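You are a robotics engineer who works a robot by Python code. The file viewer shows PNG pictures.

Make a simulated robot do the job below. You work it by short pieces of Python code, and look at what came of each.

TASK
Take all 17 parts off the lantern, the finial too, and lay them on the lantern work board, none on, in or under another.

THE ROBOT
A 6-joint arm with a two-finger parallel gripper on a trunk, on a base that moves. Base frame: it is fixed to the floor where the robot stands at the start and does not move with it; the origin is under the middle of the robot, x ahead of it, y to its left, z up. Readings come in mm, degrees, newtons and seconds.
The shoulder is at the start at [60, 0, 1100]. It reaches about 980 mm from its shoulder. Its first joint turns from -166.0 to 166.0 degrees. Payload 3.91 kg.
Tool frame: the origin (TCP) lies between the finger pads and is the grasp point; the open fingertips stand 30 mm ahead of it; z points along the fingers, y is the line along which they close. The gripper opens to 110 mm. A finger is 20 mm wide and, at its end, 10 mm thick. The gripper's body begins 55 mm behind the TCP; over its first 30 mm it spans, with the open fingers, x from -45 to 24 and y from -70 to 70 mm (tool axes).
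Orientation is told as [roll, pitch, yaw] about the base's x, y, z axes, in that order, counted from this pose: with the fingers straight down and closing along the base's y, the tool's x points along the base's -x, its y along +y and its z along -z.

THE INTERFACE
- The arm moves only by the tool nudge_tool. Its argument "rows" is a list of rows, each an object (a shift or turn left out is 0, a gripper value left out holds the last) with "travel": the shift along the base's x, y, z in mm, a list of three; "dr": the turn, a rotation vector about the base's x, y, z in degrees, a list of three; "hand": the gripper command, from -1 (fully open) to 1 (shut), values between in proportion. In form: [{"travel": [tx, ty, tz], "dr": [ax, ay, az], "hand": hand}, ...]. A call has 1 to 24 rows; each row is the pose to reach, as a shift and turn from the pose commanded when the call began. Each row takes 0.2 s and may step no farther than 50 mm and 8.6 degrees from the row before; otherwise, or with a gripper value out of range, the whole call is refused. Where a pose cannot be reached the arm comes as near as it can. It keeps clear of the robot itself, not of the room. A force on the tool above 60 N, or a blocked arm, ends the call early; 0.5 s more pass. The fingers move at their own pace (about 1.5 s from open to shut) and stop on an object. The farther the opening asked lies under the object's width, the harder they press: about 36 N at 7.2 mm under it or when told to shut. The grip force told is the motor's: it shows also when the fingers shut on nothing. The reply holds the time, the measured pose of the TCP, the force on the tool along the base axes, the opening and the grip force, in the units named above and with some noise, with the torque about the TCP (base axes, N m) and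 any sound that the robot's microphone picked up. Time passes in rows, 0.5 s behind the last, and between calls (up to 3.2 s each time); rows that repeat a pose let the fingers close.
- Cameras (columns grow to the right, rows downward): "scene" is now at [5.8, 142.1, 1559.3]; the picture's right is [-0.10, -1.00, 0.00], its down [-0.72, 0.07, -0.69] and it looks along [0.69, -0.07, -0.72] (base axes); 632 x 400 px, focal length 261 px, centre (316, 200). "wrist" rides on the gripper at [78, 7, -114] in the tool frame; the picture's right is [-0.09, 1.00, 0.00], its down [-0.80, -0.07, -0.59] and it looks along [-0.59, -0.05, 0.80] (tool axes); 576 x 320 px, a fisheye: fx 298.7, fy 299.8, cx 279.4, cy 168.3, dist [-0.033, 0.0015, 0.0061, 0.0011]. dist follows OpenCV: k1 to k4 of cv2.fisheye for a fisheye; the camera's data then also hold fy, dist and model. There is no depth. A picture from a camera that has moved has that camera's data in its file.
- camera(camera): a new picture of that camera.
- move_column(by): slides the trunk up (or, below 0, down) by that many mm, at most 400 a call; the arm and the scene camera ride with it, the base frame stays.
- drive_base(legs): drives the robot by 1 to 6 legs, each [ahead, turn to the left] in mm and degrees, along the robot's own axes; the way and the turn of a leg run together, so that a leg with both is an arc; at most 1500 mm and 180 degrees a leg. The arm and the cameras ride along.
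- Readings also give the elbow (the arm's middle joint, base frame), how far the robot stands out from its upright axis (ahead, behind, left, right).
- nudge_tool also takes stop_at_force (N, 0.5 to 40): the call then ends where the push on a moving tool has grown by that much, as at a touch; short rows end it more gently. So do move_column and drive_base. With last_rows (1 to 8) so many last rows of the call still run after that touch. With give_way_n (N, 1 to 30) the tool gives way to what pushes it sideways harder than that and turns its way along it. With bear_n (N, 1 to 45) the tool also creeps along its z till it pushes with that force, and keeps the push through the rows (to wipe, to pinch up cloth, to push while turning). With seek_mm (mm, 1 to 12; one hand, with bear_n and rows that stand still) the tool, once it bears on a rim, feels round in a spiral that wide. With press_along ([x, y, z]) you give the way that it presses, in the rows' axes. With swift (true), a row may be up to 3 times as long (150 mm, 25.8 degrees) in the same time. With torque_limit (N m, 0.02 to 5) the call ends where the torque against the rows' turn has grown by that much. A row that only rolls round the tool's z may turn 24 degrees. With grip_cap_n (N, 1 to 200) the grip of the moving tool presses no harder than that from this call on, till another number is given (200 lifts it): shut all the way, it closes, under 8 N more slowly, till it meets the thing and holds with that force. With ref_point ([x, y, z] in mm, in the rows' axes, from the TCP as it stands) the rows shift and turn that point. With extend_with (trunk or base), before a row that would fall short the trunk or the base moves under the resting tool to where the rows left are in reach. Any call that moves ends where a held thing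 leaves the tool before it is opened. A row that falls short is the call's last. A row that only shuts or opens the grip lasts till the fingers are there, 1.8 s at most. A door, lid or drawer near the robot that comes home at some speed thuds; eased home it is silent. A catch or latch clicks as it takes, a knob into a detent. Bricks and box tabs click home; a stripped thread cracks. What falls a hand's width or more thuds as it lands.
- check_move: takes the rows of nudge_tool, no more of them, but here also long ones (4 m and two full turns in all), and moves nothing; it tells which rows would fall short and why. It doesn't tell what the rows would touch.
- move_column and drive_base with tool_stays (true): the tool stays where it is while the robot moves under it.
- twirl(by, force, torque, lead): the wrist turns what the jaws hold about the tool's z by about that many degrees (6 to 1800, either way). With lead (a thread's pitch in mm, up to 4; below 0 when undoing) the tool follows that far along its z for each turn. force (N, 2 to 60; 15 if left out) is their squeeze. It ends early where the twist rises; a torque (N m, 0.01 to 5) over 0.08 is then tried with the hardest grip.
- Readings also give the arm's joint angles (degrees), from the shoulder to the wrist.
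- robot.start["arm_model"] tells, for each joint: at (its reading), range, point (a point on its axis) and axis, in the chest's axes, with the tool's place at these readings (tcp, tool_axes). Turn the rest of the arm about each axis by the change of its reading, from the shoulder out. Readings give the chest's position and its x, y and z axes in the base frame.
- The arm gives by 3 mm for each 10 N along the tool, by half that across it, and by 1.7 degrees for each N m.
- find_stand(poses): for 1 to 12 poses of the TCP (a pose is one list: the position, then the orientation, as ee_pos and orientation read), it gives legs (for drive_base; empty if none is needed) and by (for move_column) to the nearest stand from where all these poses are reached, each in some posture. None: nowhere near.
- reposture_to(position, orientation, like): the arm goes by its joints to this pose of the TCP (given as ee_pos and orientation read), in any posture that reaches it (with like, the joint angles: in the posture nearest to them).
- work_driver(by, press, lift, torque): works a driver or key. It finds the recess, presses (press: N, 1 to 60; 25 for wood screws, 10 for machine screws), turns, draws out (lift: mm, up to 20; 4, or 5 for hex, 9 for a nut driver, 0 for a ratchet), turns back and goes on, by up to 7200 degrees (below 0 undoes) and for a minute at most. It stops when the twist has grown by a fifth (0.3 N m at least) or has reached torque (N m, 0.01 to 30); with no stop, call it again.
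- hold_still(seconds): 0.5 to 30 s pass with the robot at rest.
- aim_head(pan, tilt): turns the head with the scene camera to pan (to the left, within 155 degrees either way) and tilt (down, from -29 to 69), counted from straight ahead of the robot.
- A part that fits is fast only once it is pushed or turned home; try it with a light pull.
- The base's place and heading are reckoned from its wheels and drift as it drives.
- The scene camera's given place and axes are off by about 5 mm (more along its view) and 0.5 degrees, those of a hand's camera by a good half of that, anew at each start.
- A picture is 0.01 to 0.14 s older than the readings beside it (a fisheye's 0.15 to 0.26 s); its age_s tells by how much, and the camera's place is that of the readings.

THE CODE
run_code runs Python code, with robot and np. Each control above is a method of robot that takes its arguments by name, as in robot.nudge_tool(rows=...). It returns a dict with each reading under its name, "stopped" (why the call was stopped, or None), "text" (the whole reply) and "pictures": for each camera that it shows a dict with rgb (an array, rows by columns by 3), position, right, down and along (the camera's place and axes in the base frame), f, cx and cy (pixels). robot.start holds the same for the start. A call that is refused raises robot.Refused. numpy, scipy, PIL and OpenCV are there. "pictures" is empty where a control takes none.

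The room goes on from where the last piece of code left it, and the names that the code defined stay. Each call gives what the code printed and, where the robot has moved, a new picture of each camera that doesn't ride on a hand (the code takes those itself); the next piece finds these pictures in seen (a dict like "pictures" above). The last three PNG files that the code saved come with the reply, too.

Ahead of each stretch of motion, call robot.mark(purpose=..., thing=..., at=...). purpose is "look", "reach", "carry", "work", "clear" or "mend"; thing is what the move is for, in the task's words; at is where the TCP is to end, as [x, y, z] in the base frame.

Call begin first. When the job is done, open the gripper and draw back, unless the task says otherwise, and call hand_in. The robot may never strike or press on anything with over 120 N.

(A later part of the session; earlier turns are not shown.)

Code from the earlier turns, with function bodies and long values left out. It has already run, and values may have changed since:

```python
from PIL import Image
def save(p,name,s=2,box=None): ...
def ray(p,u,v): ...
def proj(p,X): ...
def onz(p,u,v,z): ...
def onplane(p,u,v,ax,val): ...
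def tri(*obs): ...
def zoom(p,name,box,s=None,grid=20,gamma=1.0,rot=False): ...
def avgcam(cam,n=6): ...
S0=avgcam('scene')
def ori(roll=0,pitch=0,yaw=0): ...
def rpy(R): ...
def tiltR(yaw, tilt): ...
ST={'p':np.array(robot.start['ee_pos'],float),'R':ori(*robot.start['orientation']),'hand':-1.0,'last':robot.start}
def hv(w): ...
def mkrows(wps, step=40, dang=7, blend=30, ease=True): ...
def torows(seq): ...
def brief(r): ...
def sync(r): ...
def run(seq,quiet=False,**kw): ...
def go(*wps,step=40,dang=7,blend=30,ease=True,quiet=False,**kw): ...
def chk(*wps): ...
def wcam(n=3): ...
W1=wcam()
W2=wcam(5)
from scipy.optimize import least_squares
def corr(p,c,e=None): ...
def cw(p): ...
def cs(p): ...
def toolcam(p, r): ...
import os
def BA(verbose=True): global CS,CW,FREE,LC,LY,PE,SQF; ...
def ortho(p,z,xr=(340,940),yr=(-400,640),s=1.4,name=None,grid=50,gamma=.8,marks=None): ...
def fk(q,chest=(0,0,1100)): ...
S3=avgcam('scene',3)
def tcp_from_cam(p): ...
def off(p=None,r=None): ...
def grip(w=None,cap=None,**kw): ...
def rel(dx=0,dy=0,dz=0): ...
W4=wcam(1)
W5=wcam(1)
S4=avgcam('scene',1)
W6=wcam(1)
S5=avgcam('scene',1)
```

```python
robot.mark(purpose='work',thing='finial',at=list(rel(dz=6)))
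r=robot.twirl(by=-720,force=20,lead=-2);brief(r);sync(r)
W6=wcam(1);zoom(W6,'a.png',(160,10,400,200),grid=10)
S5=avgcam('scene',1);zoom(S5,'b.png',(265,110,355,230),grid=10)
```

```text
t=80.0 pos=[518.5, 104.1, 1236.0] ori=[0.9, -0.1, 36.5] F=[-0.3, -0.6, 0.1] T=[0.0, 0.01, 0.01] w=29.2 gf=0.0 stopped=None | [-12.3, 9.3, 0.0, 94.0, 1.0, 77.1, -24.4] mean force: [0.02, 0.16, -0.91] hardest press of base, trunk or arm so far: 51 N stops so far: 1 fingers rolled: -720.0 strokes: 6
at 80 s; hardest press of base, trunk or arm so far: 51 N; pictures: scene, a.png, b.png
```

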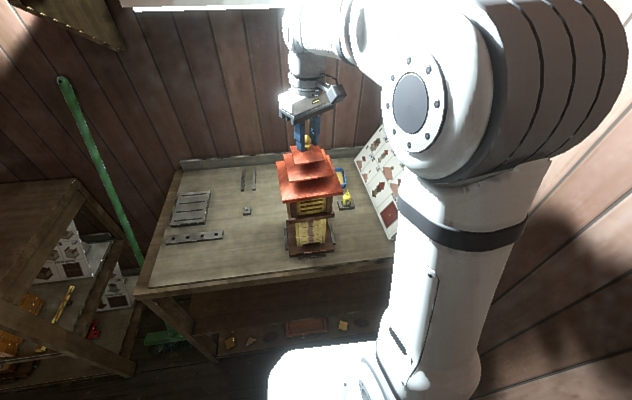

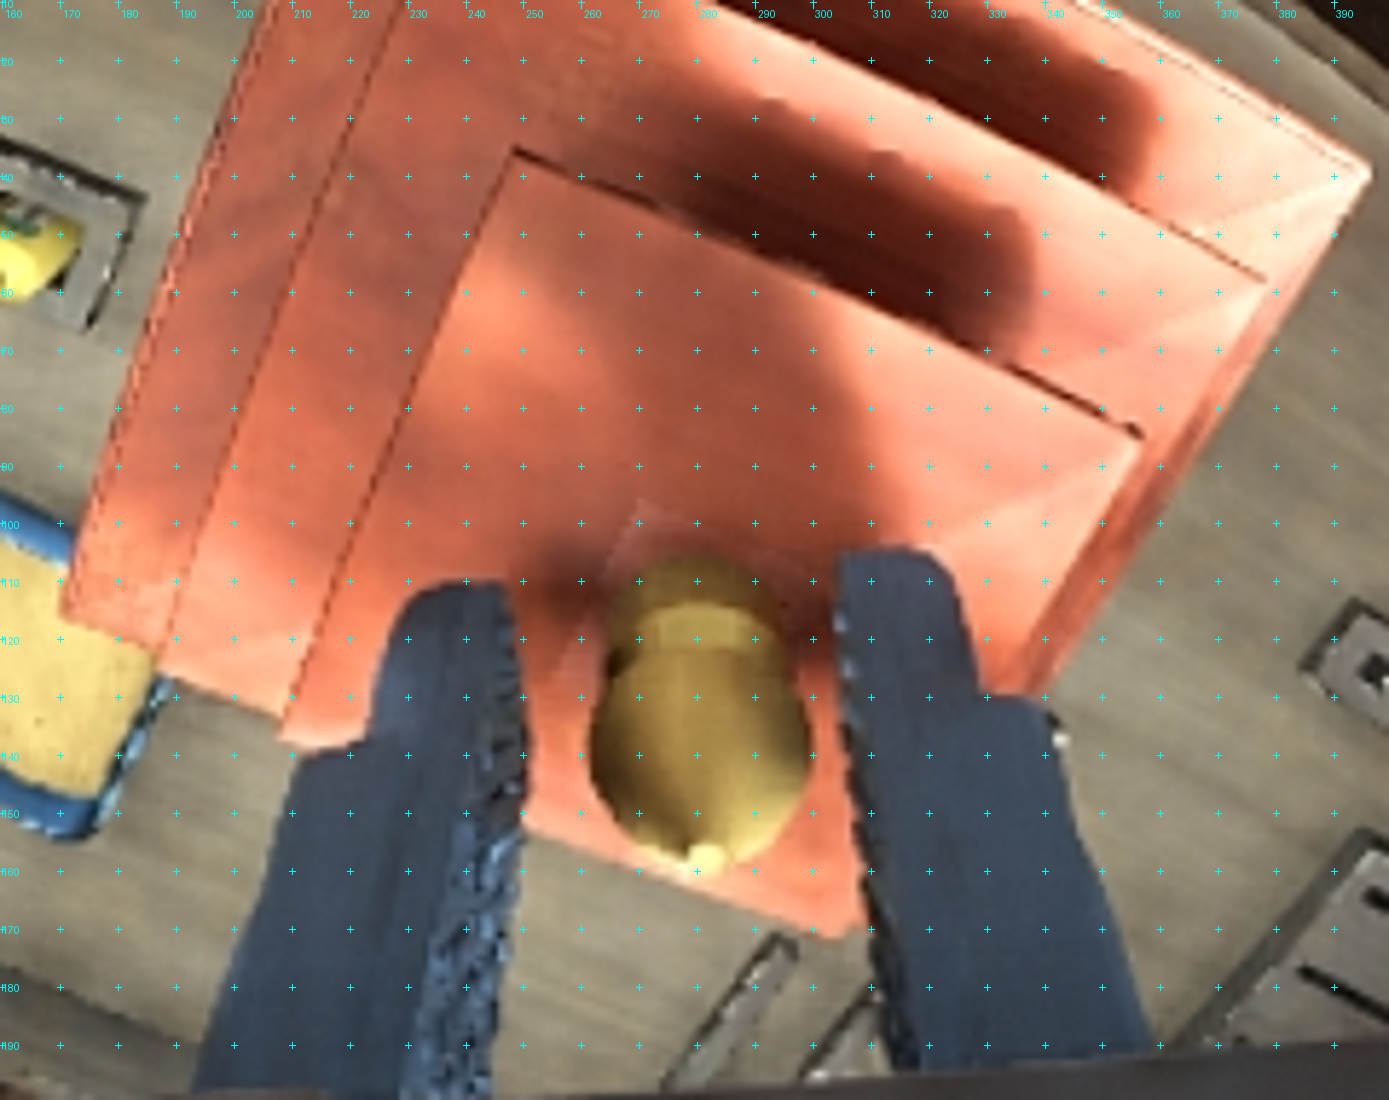

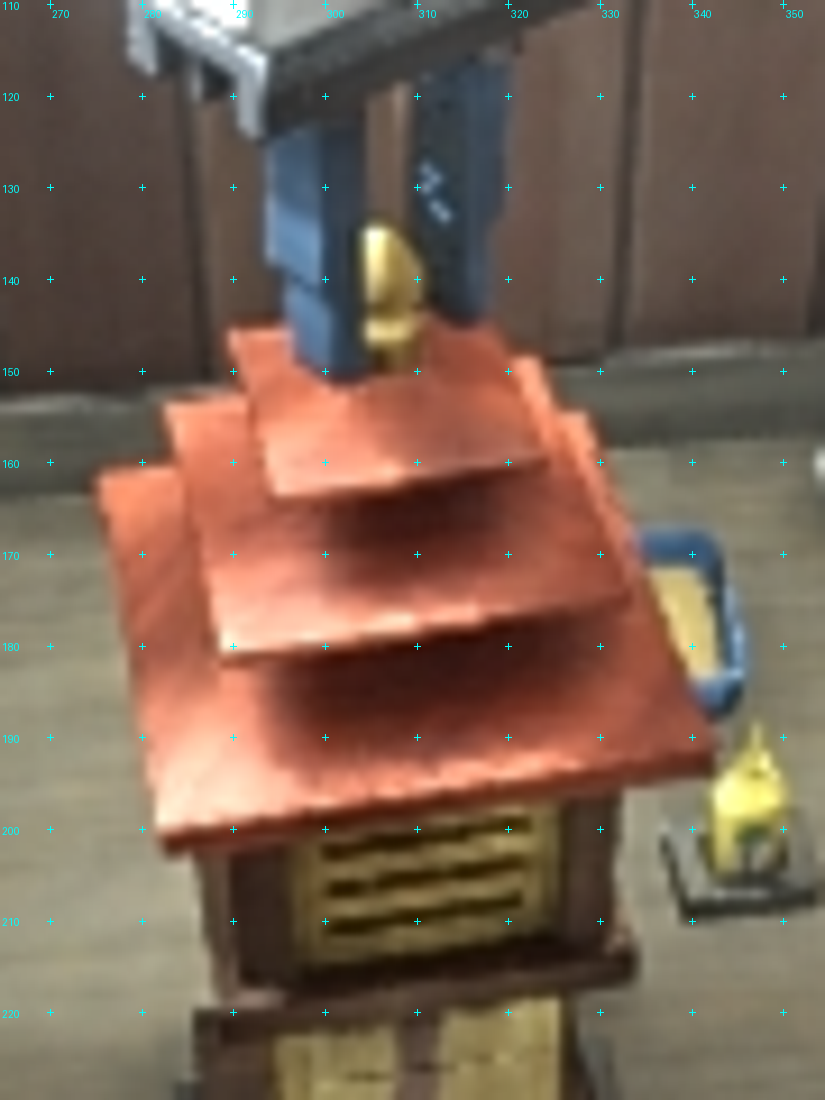

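```python
def side(ims,name):
    W=sum(i.width for i in ims);H=max(i.height for i in ims);im=Image.new('RGB',(W,H));x=0
    for i in ims: im.paste(i,(x,0));x+=i.width
    im.save(name)
def zi(p,box,s,grid=5,gamma=1):
    zoom(p,'t.png',box,s=s,grid=grid,gamma=gamma);im=Image.open('t.png').copy();os.remove('t.png');return im
side([zi(p,(296,128,318,156),24) for p in (S0,S3,S5)],'a.png')
side([zi(W2,(333,84,370,125),20,0).rotate(180),zi(W1,(272,168,310,200),20,0).rotate(180)],'b.png')
side([zi(W4,(245,90,310,175),11,10,.7),zi(W6,(245,90,310,175),11,10,.7)],'c.png')
print(ST['last']['text'])
for p in (W4,W6): print(proj(cw(p),[[*LC,1238],[*LC,1220],[*LC,1195]]).round(1).tolist())
```

```text
time: 80.0
ee_pos: [518.5, 104.1, 1236.0]
orientation: [0.9, -0.1, 36.5]
wrist_force: [-0.3, -0.6, 0.1]
mean force: [0.02, 0.16, -0.91]
ft_torque: [0.0, 0.01, 0.01]
grip_width: 29.2
gripper_force: 0.0
joint angles: [-12.3, 9.3, 0.0, 94.0, 1.0, 77.1, -24.4]
elbow: [159.8, 25.6, 1488.5]
trunk travel left (down, up): [-525.0, 85.0]
robot x, y, heading: [-1.7, -1.8, -0.0]
stands out: [572.0, 260.0, 263.0, 263.0]
chest position: [0.3, 0.9, 1099.4]
chest axes: [[1.0, 0.0, -0.0001], [0.0, 1.0, 0.0], [0.0001, 0.0, 1.0]]
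head pan, tilt: [-5.5, 46.4]
hardest press of base, trunk or arm so far: 51 N
stops so far: 1
fingers rolled: -720.0
strokes: 6
[[276.1, 164.1], [276.2, 142.5], [276.4, 119.1]]
[[280.3, 159.4], [279.5, 138.8], [278.6, 116.5]]
at 80 s; hardest press of base, trunk or arm so far: 51 N; pictures: a.png, b.png, c.png
```

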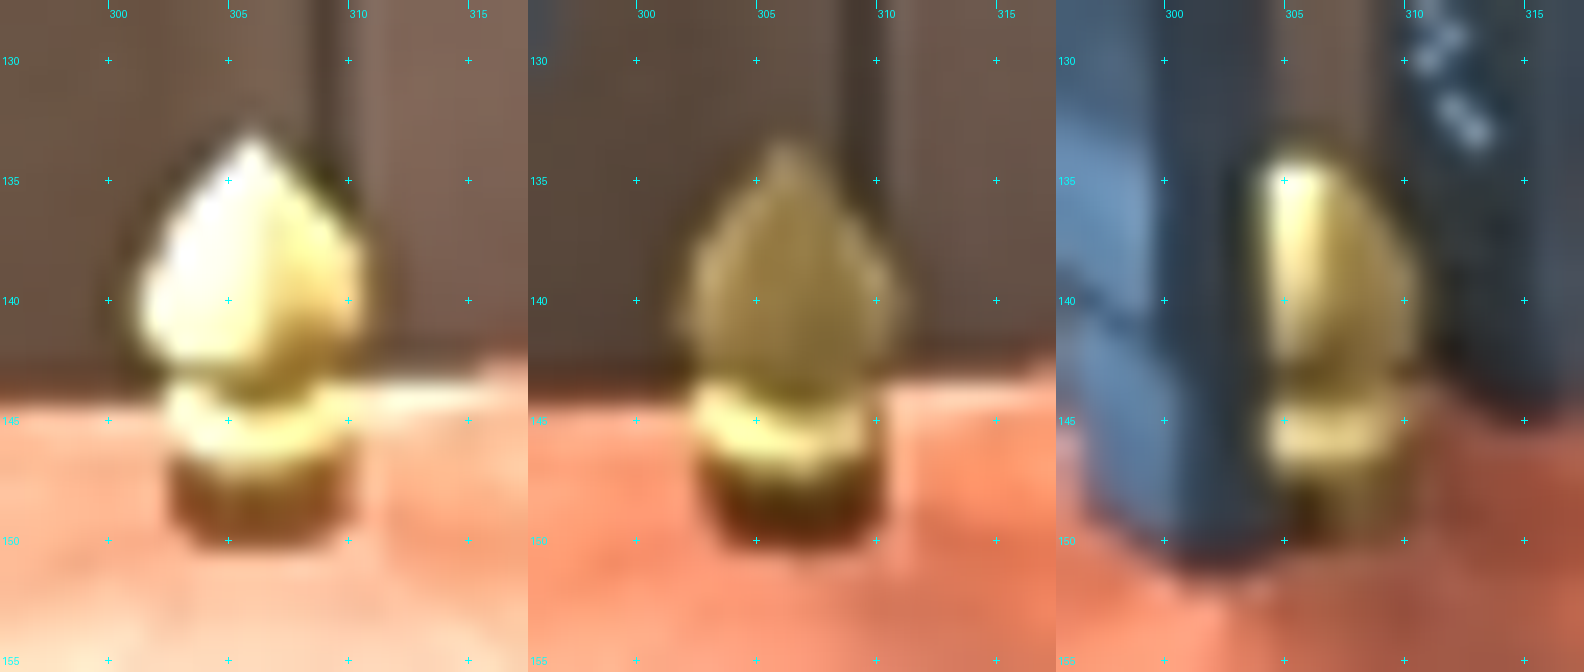

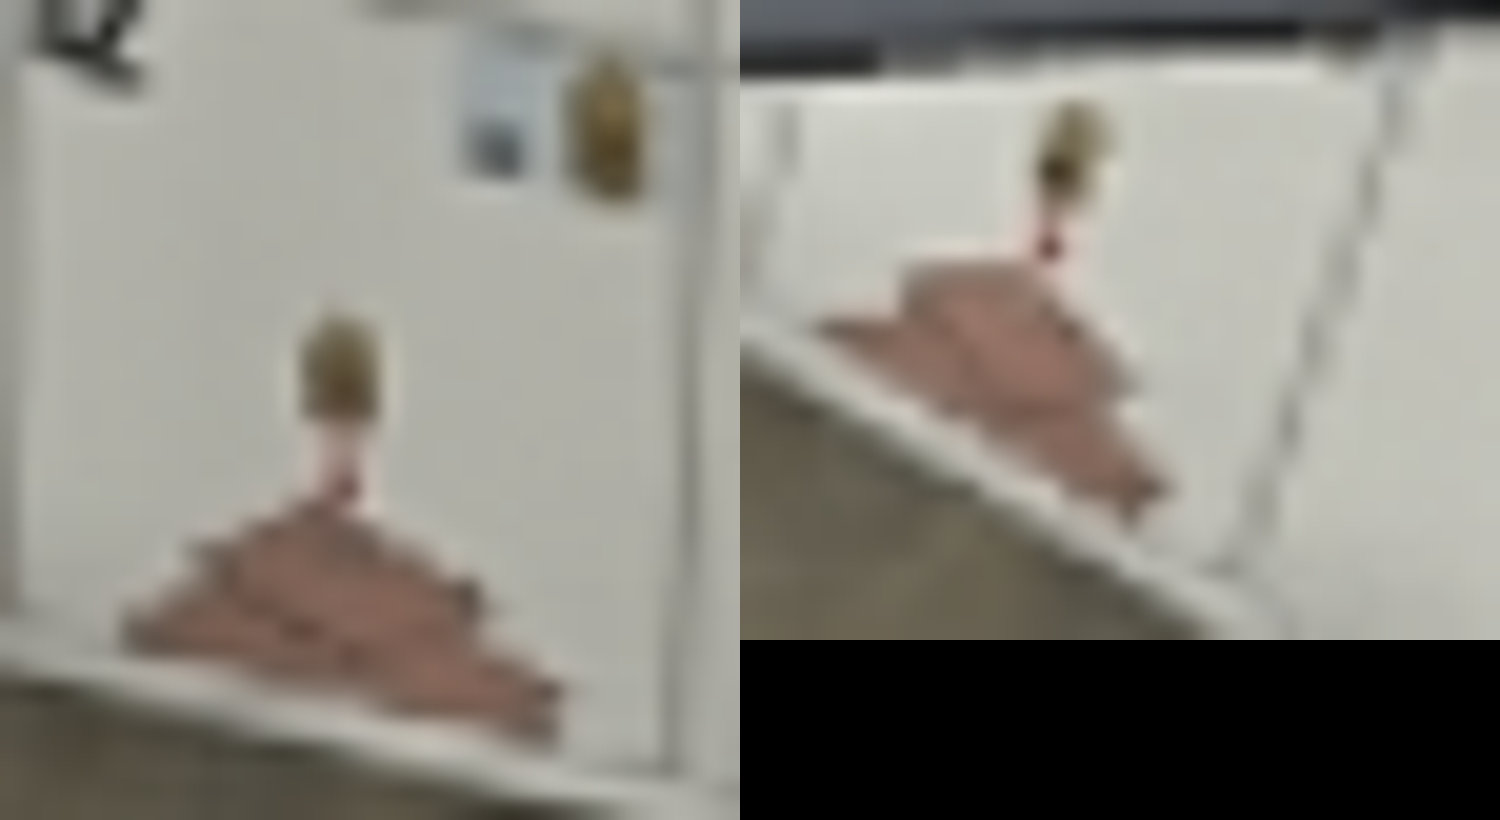

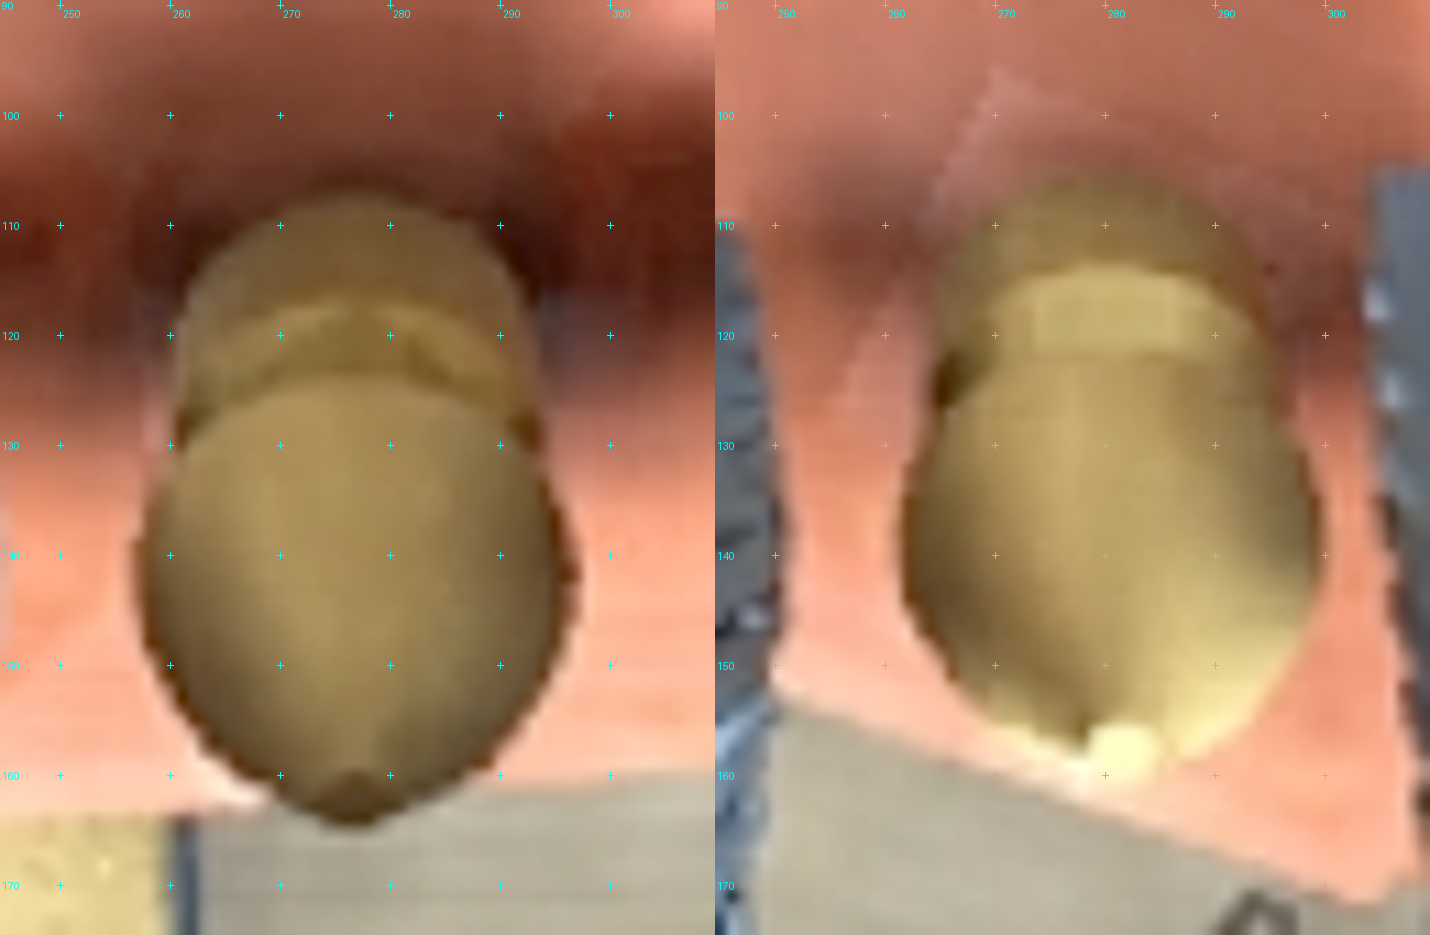

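```python
zoom(S4,'c.png',(270,175,350,235),grid=10,gamma=.7)
X=onplane(cw(W6),280.3,139,2,1220);print(X,off(W6))
FC=np.array([X[0]+.5,X[1]+.2,1230.]);print(FC)
robot.mark(purpose='reach',thing='finial',at=list(FC))
go((FC,tiltR(-40,0),hv(30)),dang=8)
grip(cap=35)
robot.mark(purpose='work',thing='finial',at=list(rel(dz=3.5)))
seq=mkrows([(rel(dz=1.5),tiltR(-30,0)),(rel(dz=3.5),tiltR(50,0))],dang=6,blend=0)
r=run(seq+[seq[-1]]*2,torque_limit=0.35)
W7=wcam(1);zoom(W7,'a.png',(160,10,400,200),grid=10)
S6=avgcam('scene',1);zoom(S6,'b.png',(265,110,355,230),grid=10)
```

```text
[ 515.75201179  105.21485269 1220.        ] [2.2 0.8 1.3]
[ 516.25201179  105.41485269 1230.        ]
t=82.6 pos=[515.9, 106.3, 1229.7] ori=[0.2, -0.2, -40.0] F=[-0.1, -0.6, 3.3] T=[-0.03, 0.0, 0.02] w=29.2 gf=0.1 stopped=None | [-13.0, 8.9, 0.0, 95.3, 0.0, 75.6, 53.0] joints allow a turn about the tool's z of: [120.0, -220.0] hardest press of base, trunk or arm so far: 51 N stops so far: 1
t=83.1 pos=[516.2, 106.8, 1229.8] ori=[0.2, -0.1, -40.3] F=[1.2, 0.7, 2.9] T=[-0.01, 0.0, 0.0] w=18.3 gf=35.8 stopped=None | [-13.1, 8.9, 0.0, 95.3, 0.0, 75.6, 53.2] mean force: [0.16, 0.56, 3.06] joints allow a turn about the tool's z of: [120.0, -220.0] hardest press of base, trunk or arm so far: 51 N stops so far: 1
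t=89.0 pos=[516.2, 106.8, 1232.8] ori=[0.1, 0.2, 50.0] F=[0.0, 0.2, -4.2] T=[-0.02, 0.02, -0.01] w=18.3 gf=35.7 stopped=None | [-13.1, 9.1, 0.0, 94.6, 0.0, 76.5, -36.9] mean force: [-0.08, 0.0, -3.91] joints allow a turn about the tool's z of: [210.0, -130.0] hardest press of base, trunk or arm so far: 51 N stops so far: 1
at 89 s; hardest press of base, trunk or arm so far: 51 N; pictures: scene, c.png, a.png, b.png
```

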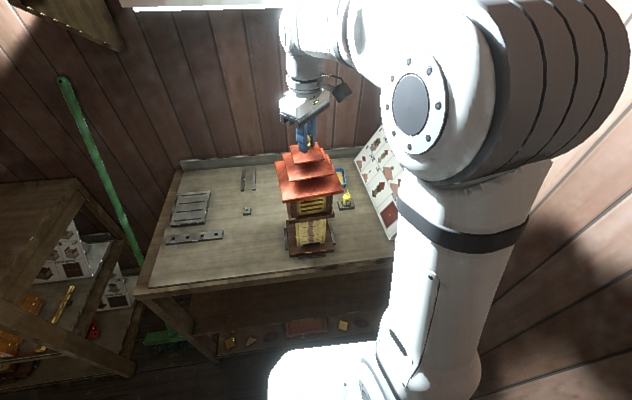

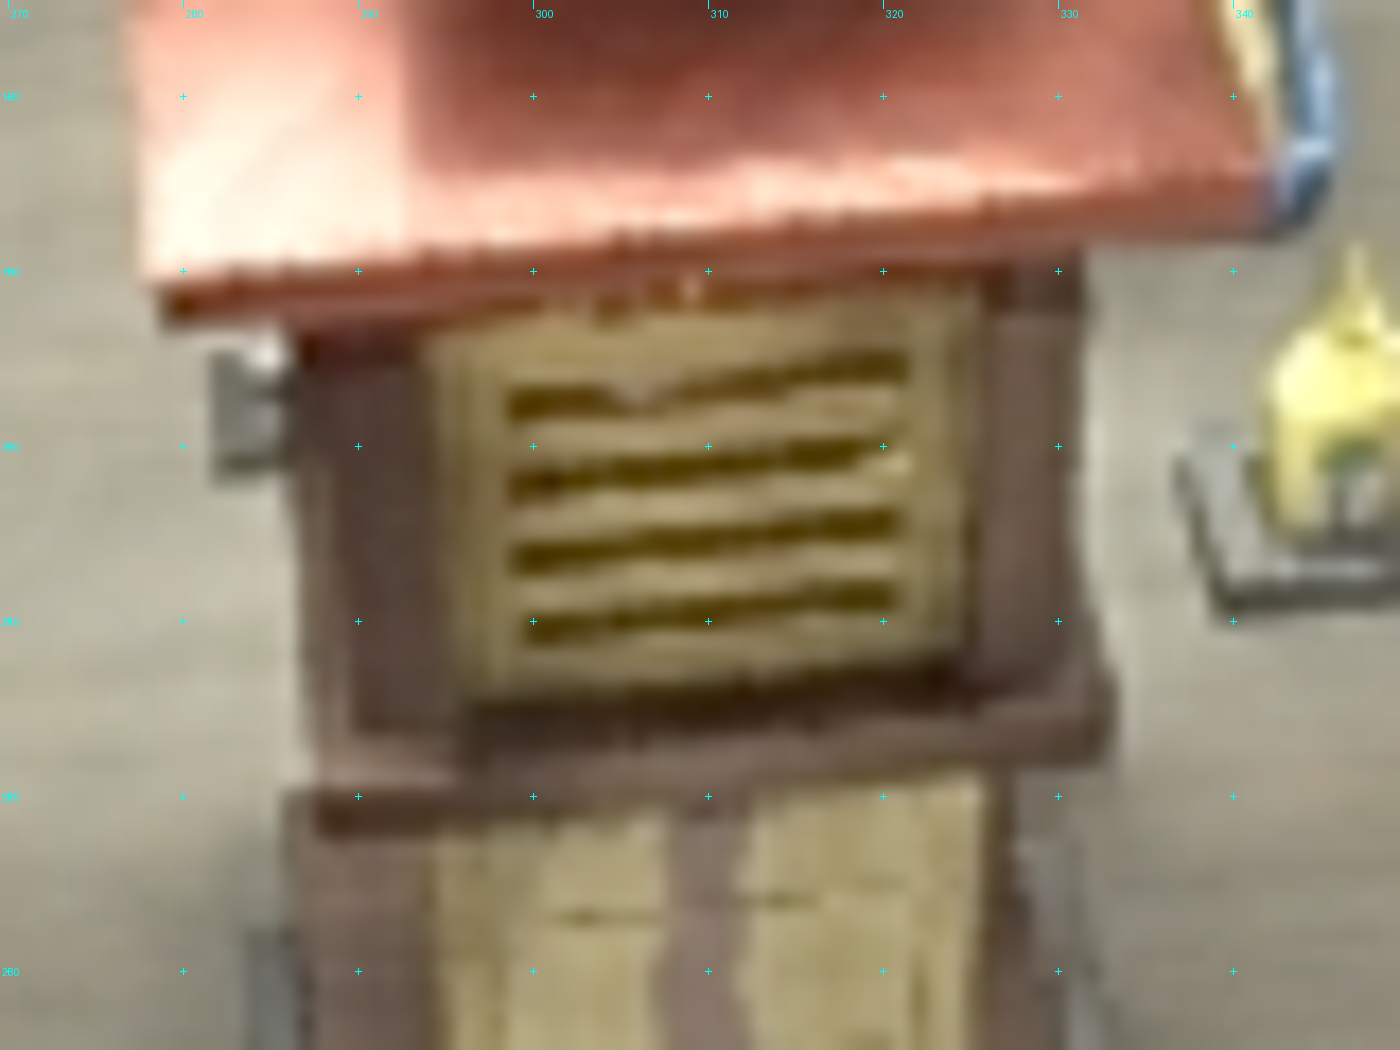

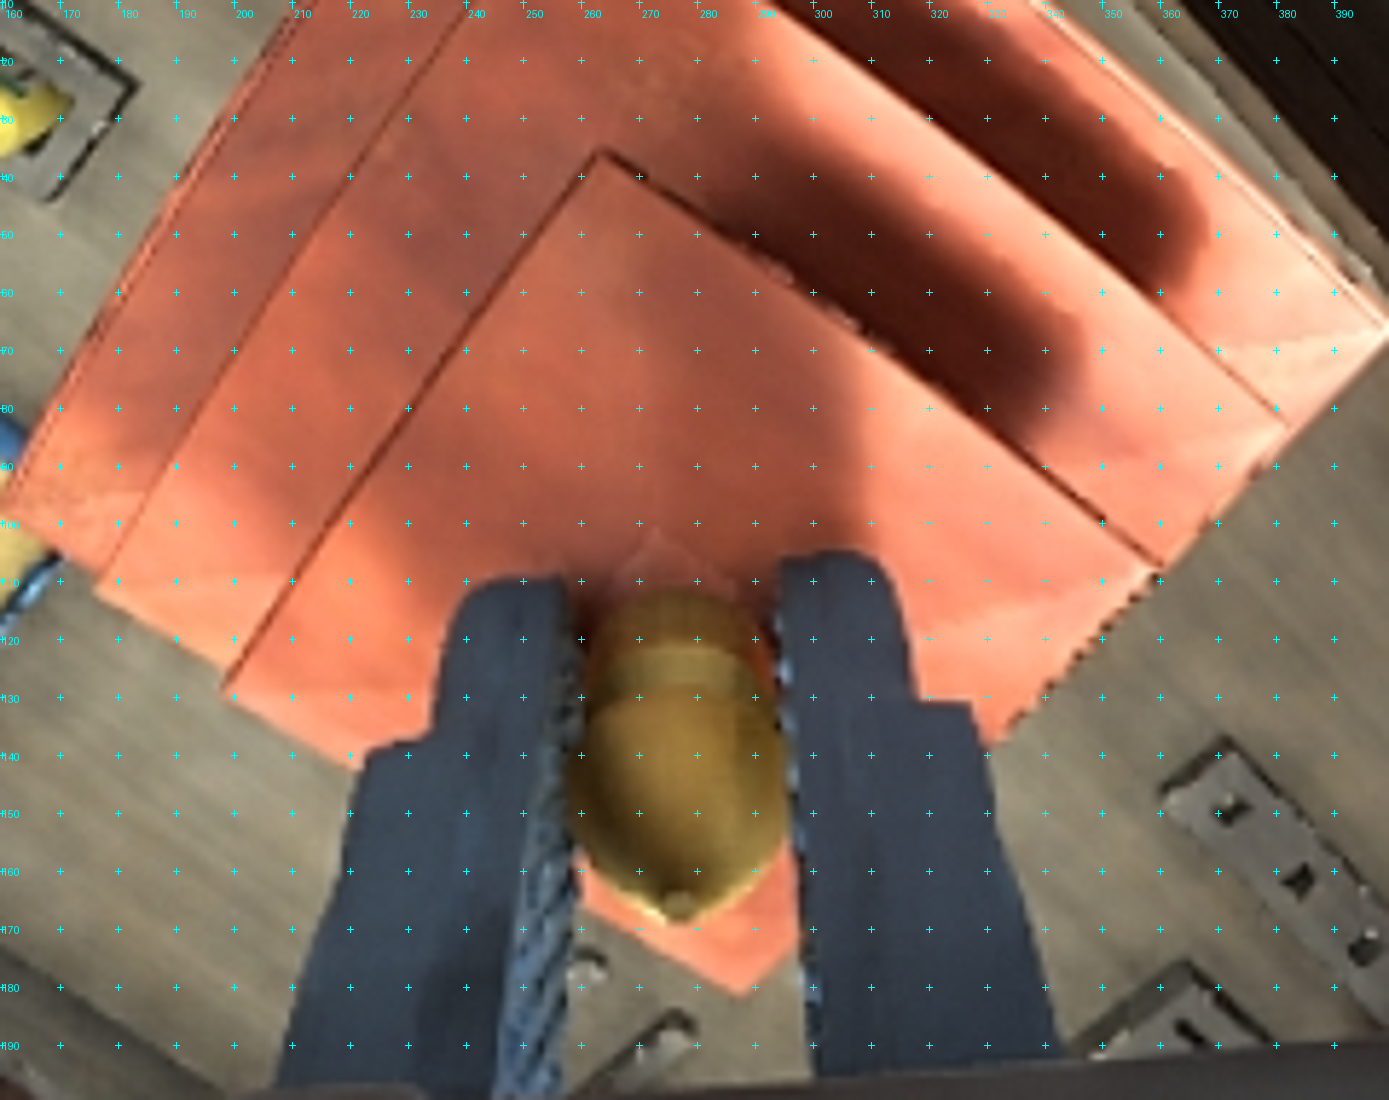

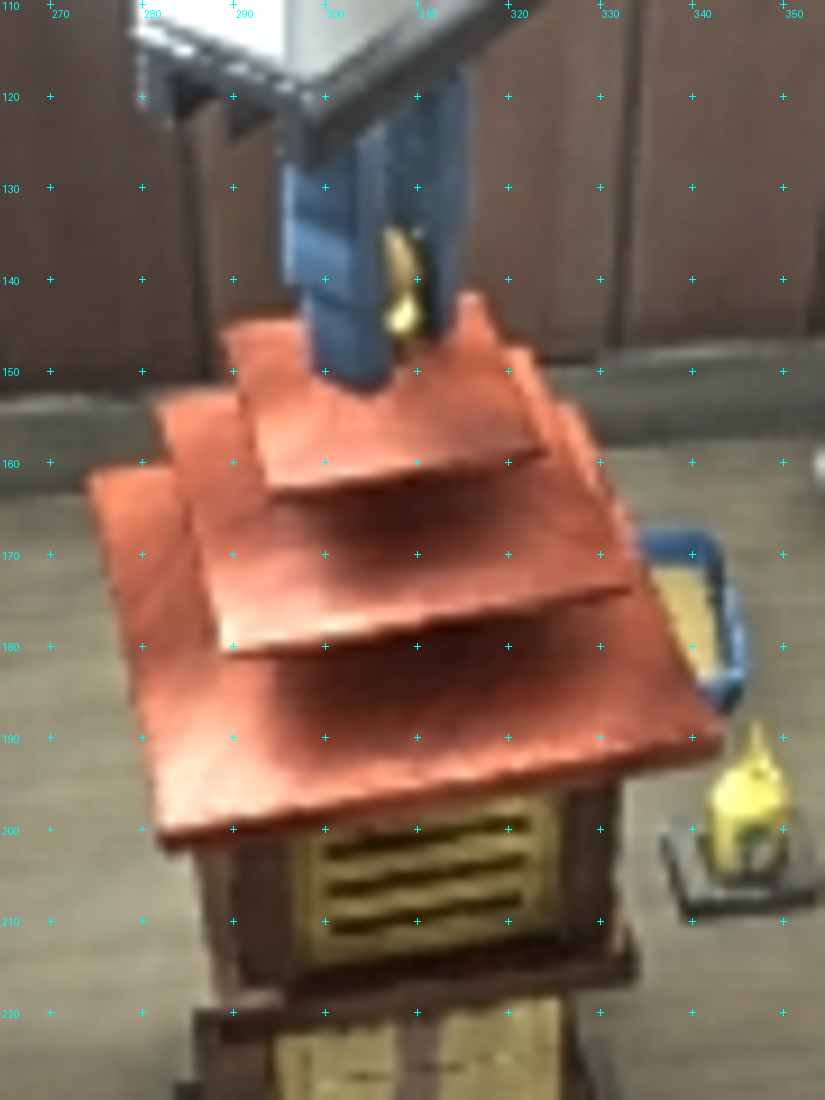

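```python
def tiles(items,name,r=8,s=20,ncol=5,gamma=1):
    ims=[]
    for p,u,v in items:
        u=int(round(u));v=int(round(v));ims.append(zi(p,(u-r,v-r,u+r,v+r),s,5,gamma))
    w=ims[0].width;n=len(ims);im=Image.new('RGB',(w*min(ncol,n),w*(-(-n//ncol))))
    for i,t in enumerate(ims): im.paste(t,((i%ncol)*w,(i//ncol)*w))
    im.save(name)
tiles([(W5,336,53),(W5,210,64),(W5,276,164),(W5,276,110),(W5,276,125),
       (W7,263,36),(W7,361,107),(W7,276,166),(W7,276,112),(W7,276,127),
       (W7,198,128),(W7,287,181),(W7,273,102),(W5,335,159),(W5,188,29)],'a.png',gamma=.7)
side([zi(W5,(245,90,310,175),11,10,.7),zi(W7,(245,90,310,175),11,10,.7)],'b.png')
```

```text
at 89 s; hardest press of base, trunk or arm so far: 51 N; pictures: a.png, b.png
```

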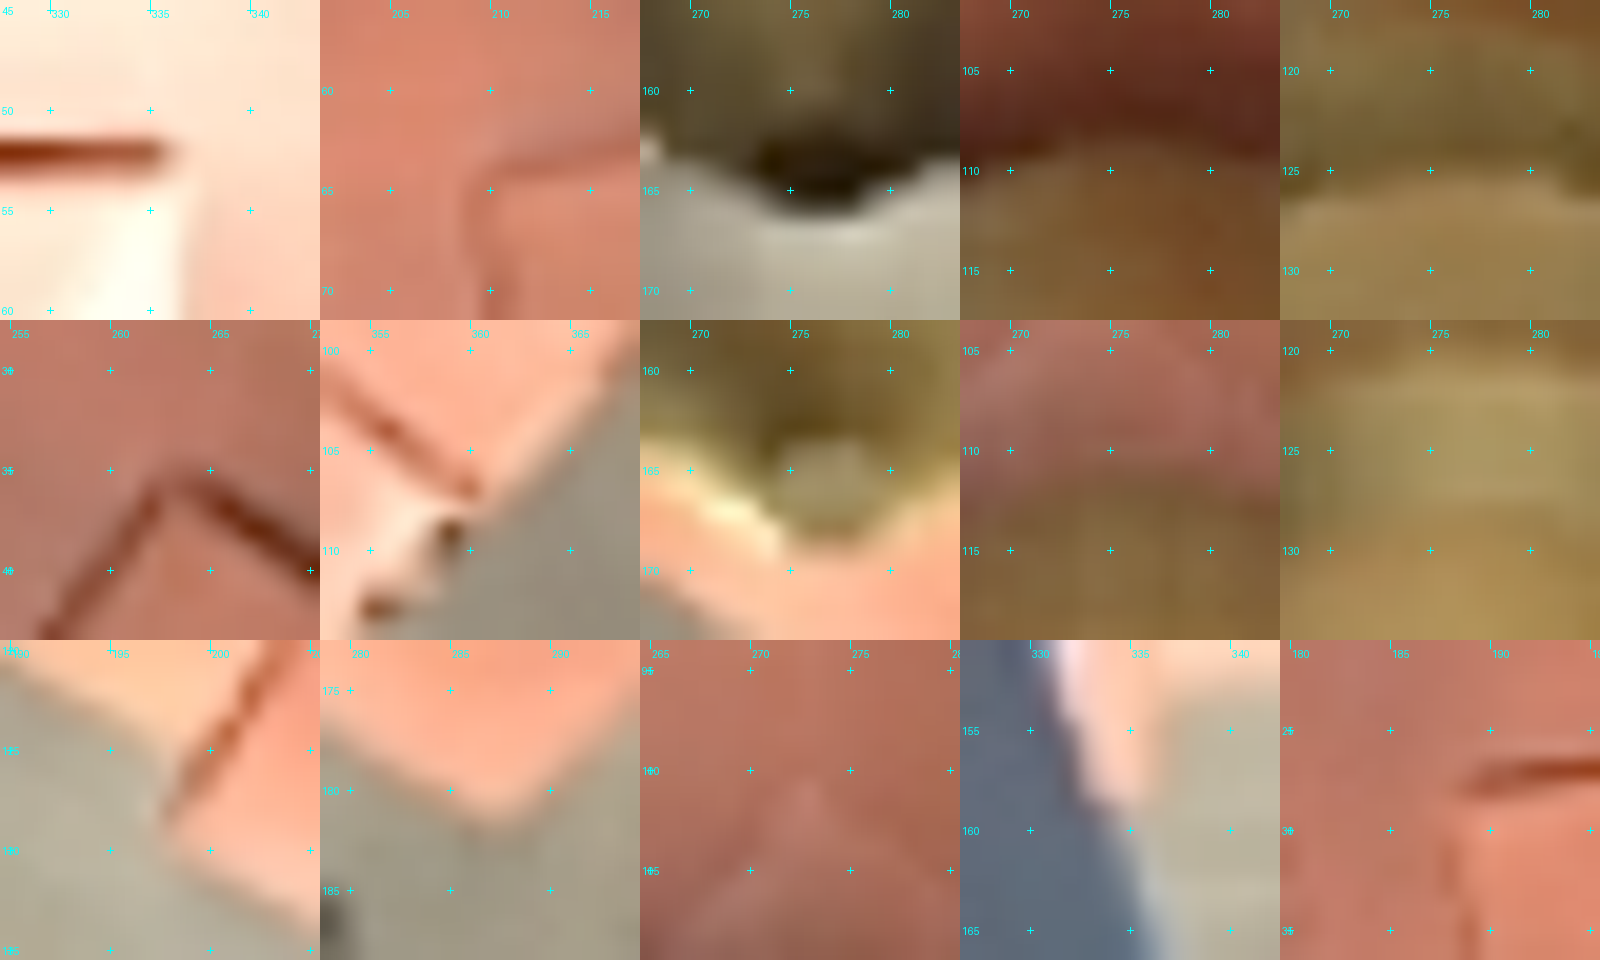

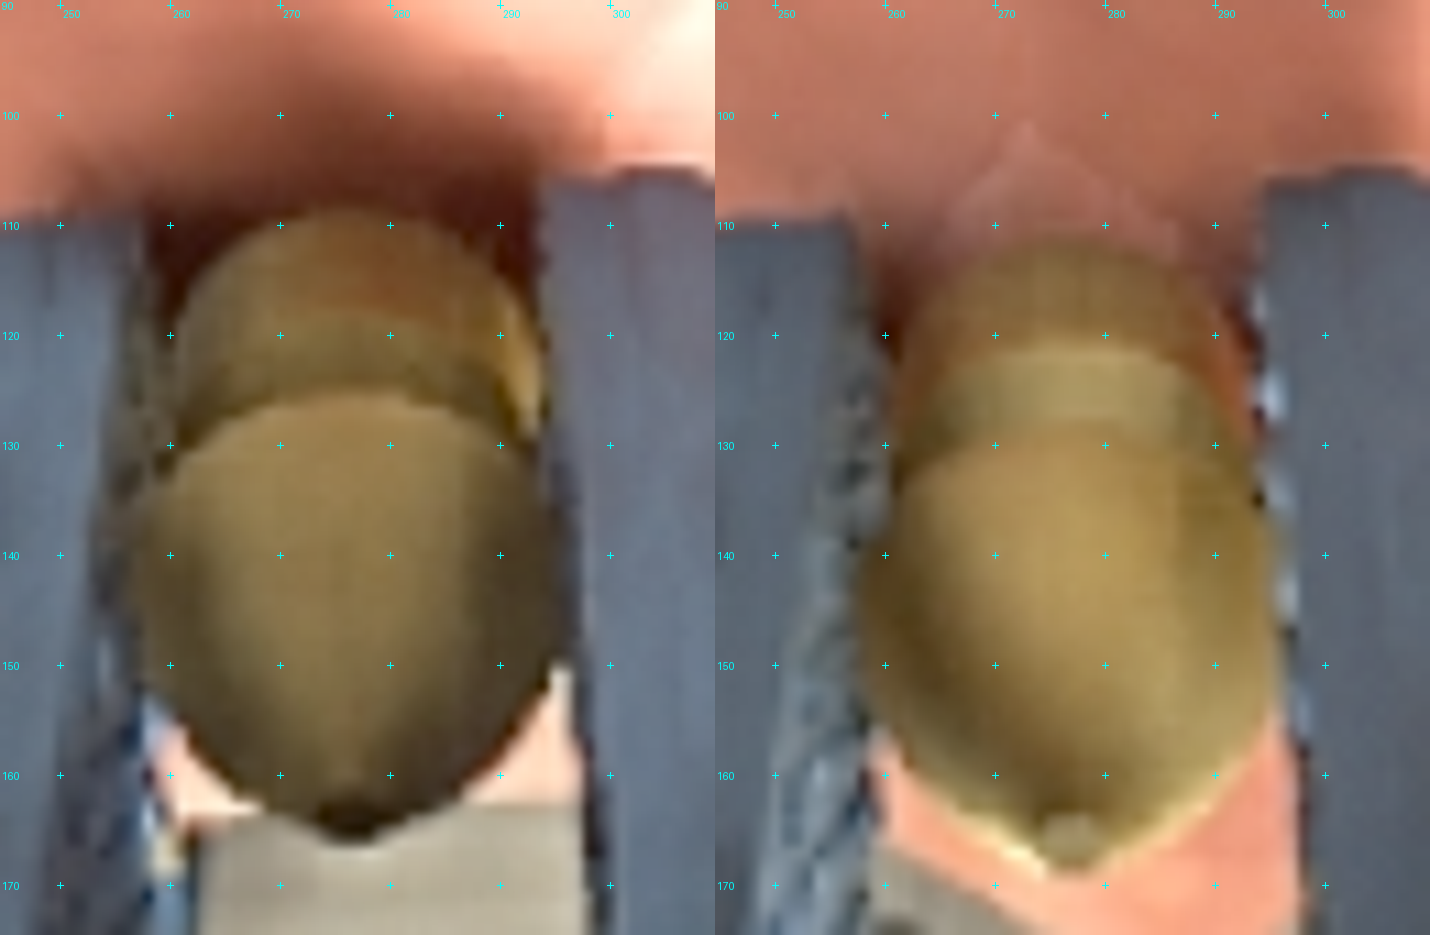

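```python
def sqpts(c,yaw,h,z):
    a=np.radians(yaw);out={}
    for n,(lx,ly) in {'FL':(-h,h),'FR':(-h,-h),'BL':(h,h),'BR':(h,-h)}.items():
        out[n]=np.array([c[0]+lx*np.cos(a)-ly*np.sin(a),c[1]+lx*np.sin(a)+ly*np.cos(a),z])
    return out
def fitsq(obs,h=None,z=None,x0=(516,105,3,35,1185)):
    # obs: list of (camera, {corner:(u,v)})
    def res(x):
        P=sqpts(x[:2],x[2],h or x[3],z or x[4]);o=[]
        for q,d in obs: o.append((proj(q,[P[n] for n in d])-np.array(list(d.values()))).ravel())
        return np.concatenate(o+[[1e-4*(x[3]-x0[3]),1e-4*(x[4]-x0[4])]])
    s=least_squares(res,np.array(x0,float));x=s.x.copy()
    if h: x[3]=h
    if z: x[4]=z
    return x.round(2),np.abs(s.fun).max().round(2)
def hz(q,c,u,v):
    o,d=ray(q,u,v);t=((np.array(c[:2])-o[:2])@d[:2])/(d[:2]@d[:2]);return (o+t*d)[2]
for nm,p,d,tip in (('W4',W4,{'FL':(335.7,52),'FR':(208.9,63.6)},(276.5,162.2)),('W5',W5,{'FL':(336.7,53.2),'FR':(209.7,64.7),'BL':(335.8,158.8)},(276,163.8)),('W6',W6,{'FR':(247.8,36.3),'FL':(357.2,86.2),'BR':(207.3,137.3),'BL':(305,171.7)},(281.3,158)),('W7',W7,{'FR':(263,36.8),'FL':(360.5,107.9),'BR':(197.5,129.8),'BL':(287.5,181.8)},(276.7,166))):
    x,e=fitsq([(cw(p),d)],h=34.9);print(nm,x,e,'tip over eave',round(hz(cw(p),x,*tip)-x[4],2))
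x,e=fitsq([(cw(W7),{'FR':(263,36.8),'FL':(360.5,107.9),'BR':(197.5,129.8),'BL':(287.5,181.8)})],h=34.9)
for dz in (8,10,12,14,16): print(dz,onz(cw(W7),273,100.7,x[4]+dz)[:2]-x[:2],np.linalg.norm(onz(cw(W7),276.5,111.2,x[4]+dz)[:2]-x[:2]))
```

```text
W4 [ 516.25  105.42    2.3    34.9  1186.44] 0.0 tip over eave 49.67
W5 [ 515.64  106.25    2.09   34.9  1214.5 ] 0.27 tip over eave 49.61
W6 [ 516.04  105.74    6.9    34.9  1186.55] 0.4 tip over eave 49.48
W7 [ 516.19  108.27    8.38   34.9  1189.01] 0.96 tip over eave 48.02
8 [ -8.68972048 -11.76061051] 8.111858016648982
10 [ -9.32964705 -12.35269557] 9.067300802991932
12 [ -9.96957361 -12.94478064] 10.022920574130122
14 [-10.60950018 -13.5368657 ] 10.97867111413854
16 [-11.24942675 -14.12895077] 11.934521006024317
at 89 s; hardest press of base, trunk or arm so far: 51 N; pictures: none, as the robot has not moved
```

```python
robot.mark(purpose='work',thing='finial',at=list(rel()))
r=go((rel(),tiltR(95,0)),dang=4,torque_limit=0.06)
print(r['text'])
W8=wcam(1);zoom(W8,'a.png',(160,10,400,200),grid=10)
```

```text
t=89.9 pos=[516.0, 106.7, 1230.4] ori=[0.2, 0.3, 51.2] F=[-0.2, -0.1, -3.5] T=[-0.01, 0.02, 0.0] w=18.3 gf=35.6 stopped=stopped in row 3: the torque grew by the amount asked; the commanded pose is now the measured one | [-13.1, 9.1, 0.0, 94.9, -0.1, 76.2, -38.1] joints allow a turn about the tool's z of: [210.0, -130.0] hardest press of base, trunk or arm so far: 51 N stops so far: 1 stopped in row 3: the torque grew by the amount asked; the commanded pose is now the measured one
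time: 89.9
ee_pos: [516.0, 106.7, 1230.4]
orientation: [0.2, 0.3, 51.2]
wrist_force: [-0.2, -0.1, -3.5]
ft_torque: [-0.01, 0.02, 0.0]
grip_width: 18.3
gripper_force: 35.6
joint angles: [-13.1, 9.1, 0.0, 94.9, -0.1, 76.2, -38.1]
elbow: [158.7, 23.4, 1488.6]
joints allow a turn about the tool's z of: [210.0, -130.0]
trunk travel left (down, up): [-525.0, 85.0]
robot x, y, heading: [-1.7, -1.8, -0.0]
stands out: [575.0, 260.0, 263.0, 263.0]
chest position: [0.5, 0.9, 1099.4]
chest axes: [[1.0, 0.0, -0.0003], [0.0, 1.0, -0.0001], [0.0003, 0.0001, 1.0]]
head pan, tilt: [-5.5, 46.4]
hardest press of base, trunk or arm so far: 51 N
stops so far: 1
stopped in row 3: the torque grew by the amount asked; the commanded pose is now the measured one
at 90 s; hardest press of base, trunk or arm so far: 51 N; pictures: scene, a.png
```

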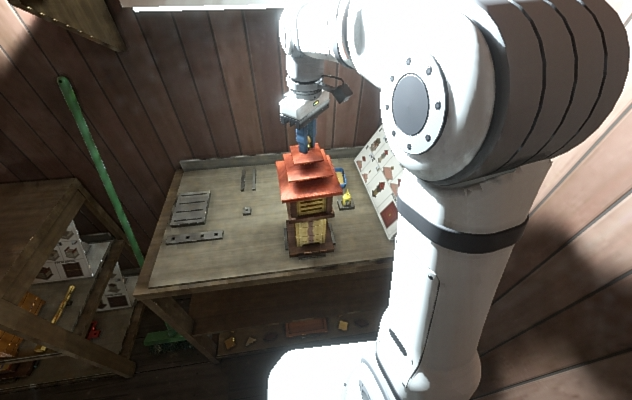

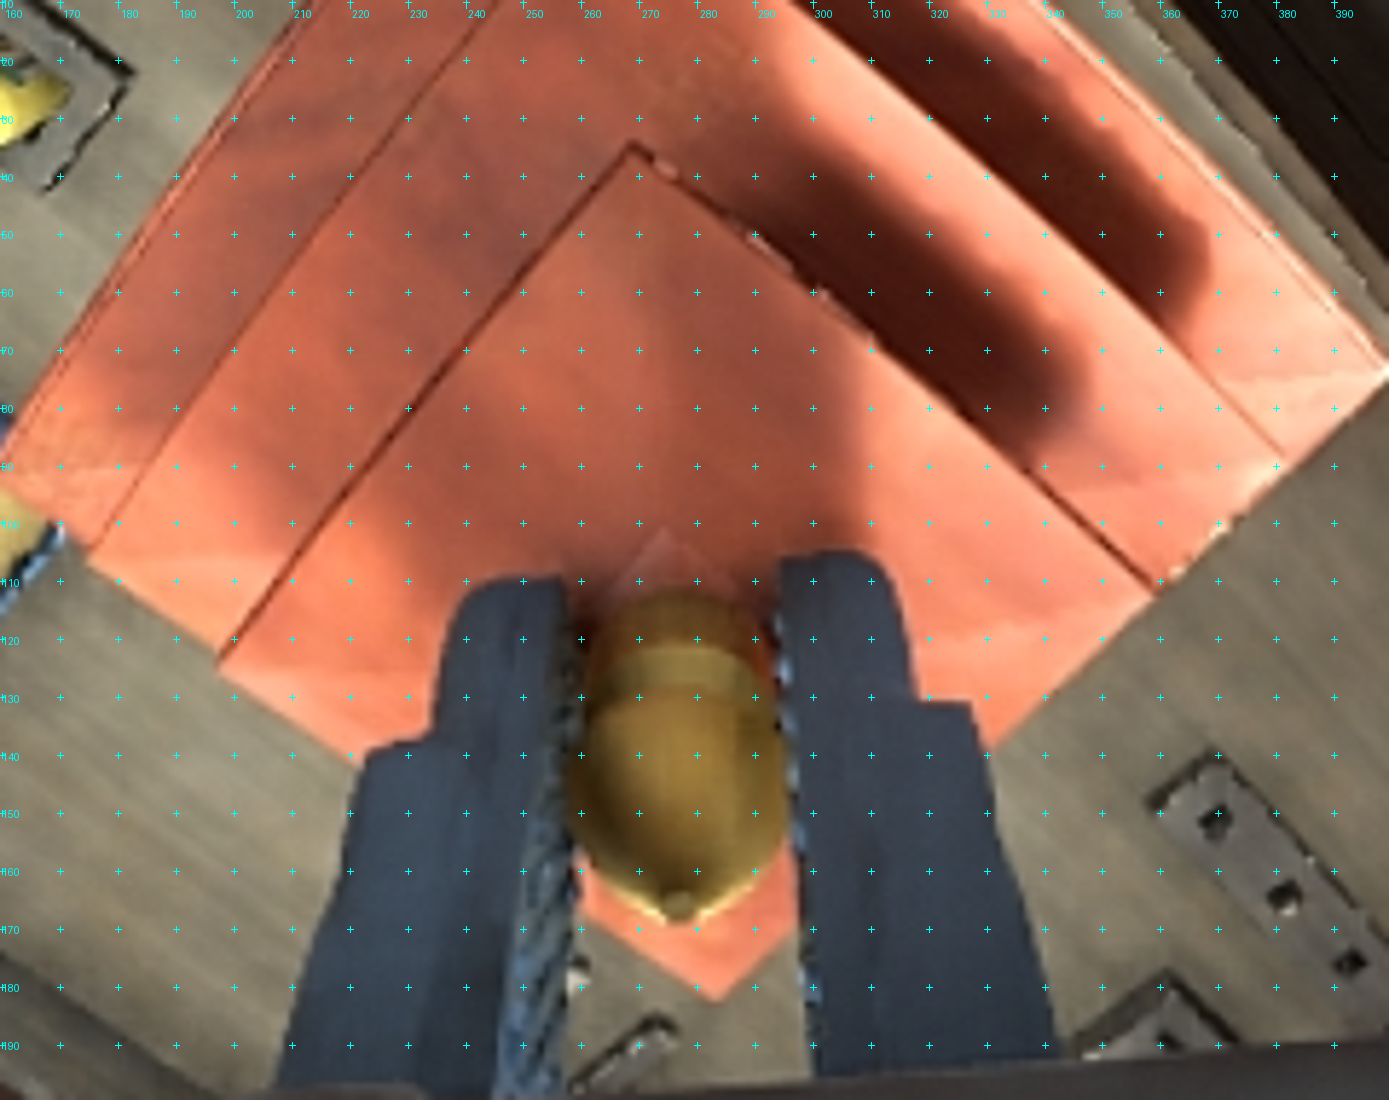

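```python
r=go((rel(),tiltR(95,0)),dang=4,torque_limit=0.15)
W9=wcam(1);zoom(W9,'a.png',(160,10,400,200),grid=10)
side([zi(W8,(245,90,310,175),11,10,.7),zi(W9,(245,90,310,175),11,10,.7)],'b.png')
```

```text
t=91.2 pos=[515.9, 107.0, 1230.4] ori=[0.2, 0.3, 58.9] F=[-0.1, -0.3, -2.5] T=[0.01, 0.04, 0.0] w=18.3 gf=36.0 stopped=stopped in row 4: the torque grew by the amount asked; the commanded pose is now the measured one | [-13.2, 9.2, 0.0, 94.9, -0.1, 76.3, -45.7] joints allow a turn about the tool's z of: [210.0, -120.0] hardest press of base, trunk or arm so far: 51 N stops so far: 1 stopped in row 4: the torque grew by the amount asked; the commanded pose is now the measured one
at 91 s; hardest press of base, trunk or arm so far: 51 N; pictures: scene, a.png, b.png
```

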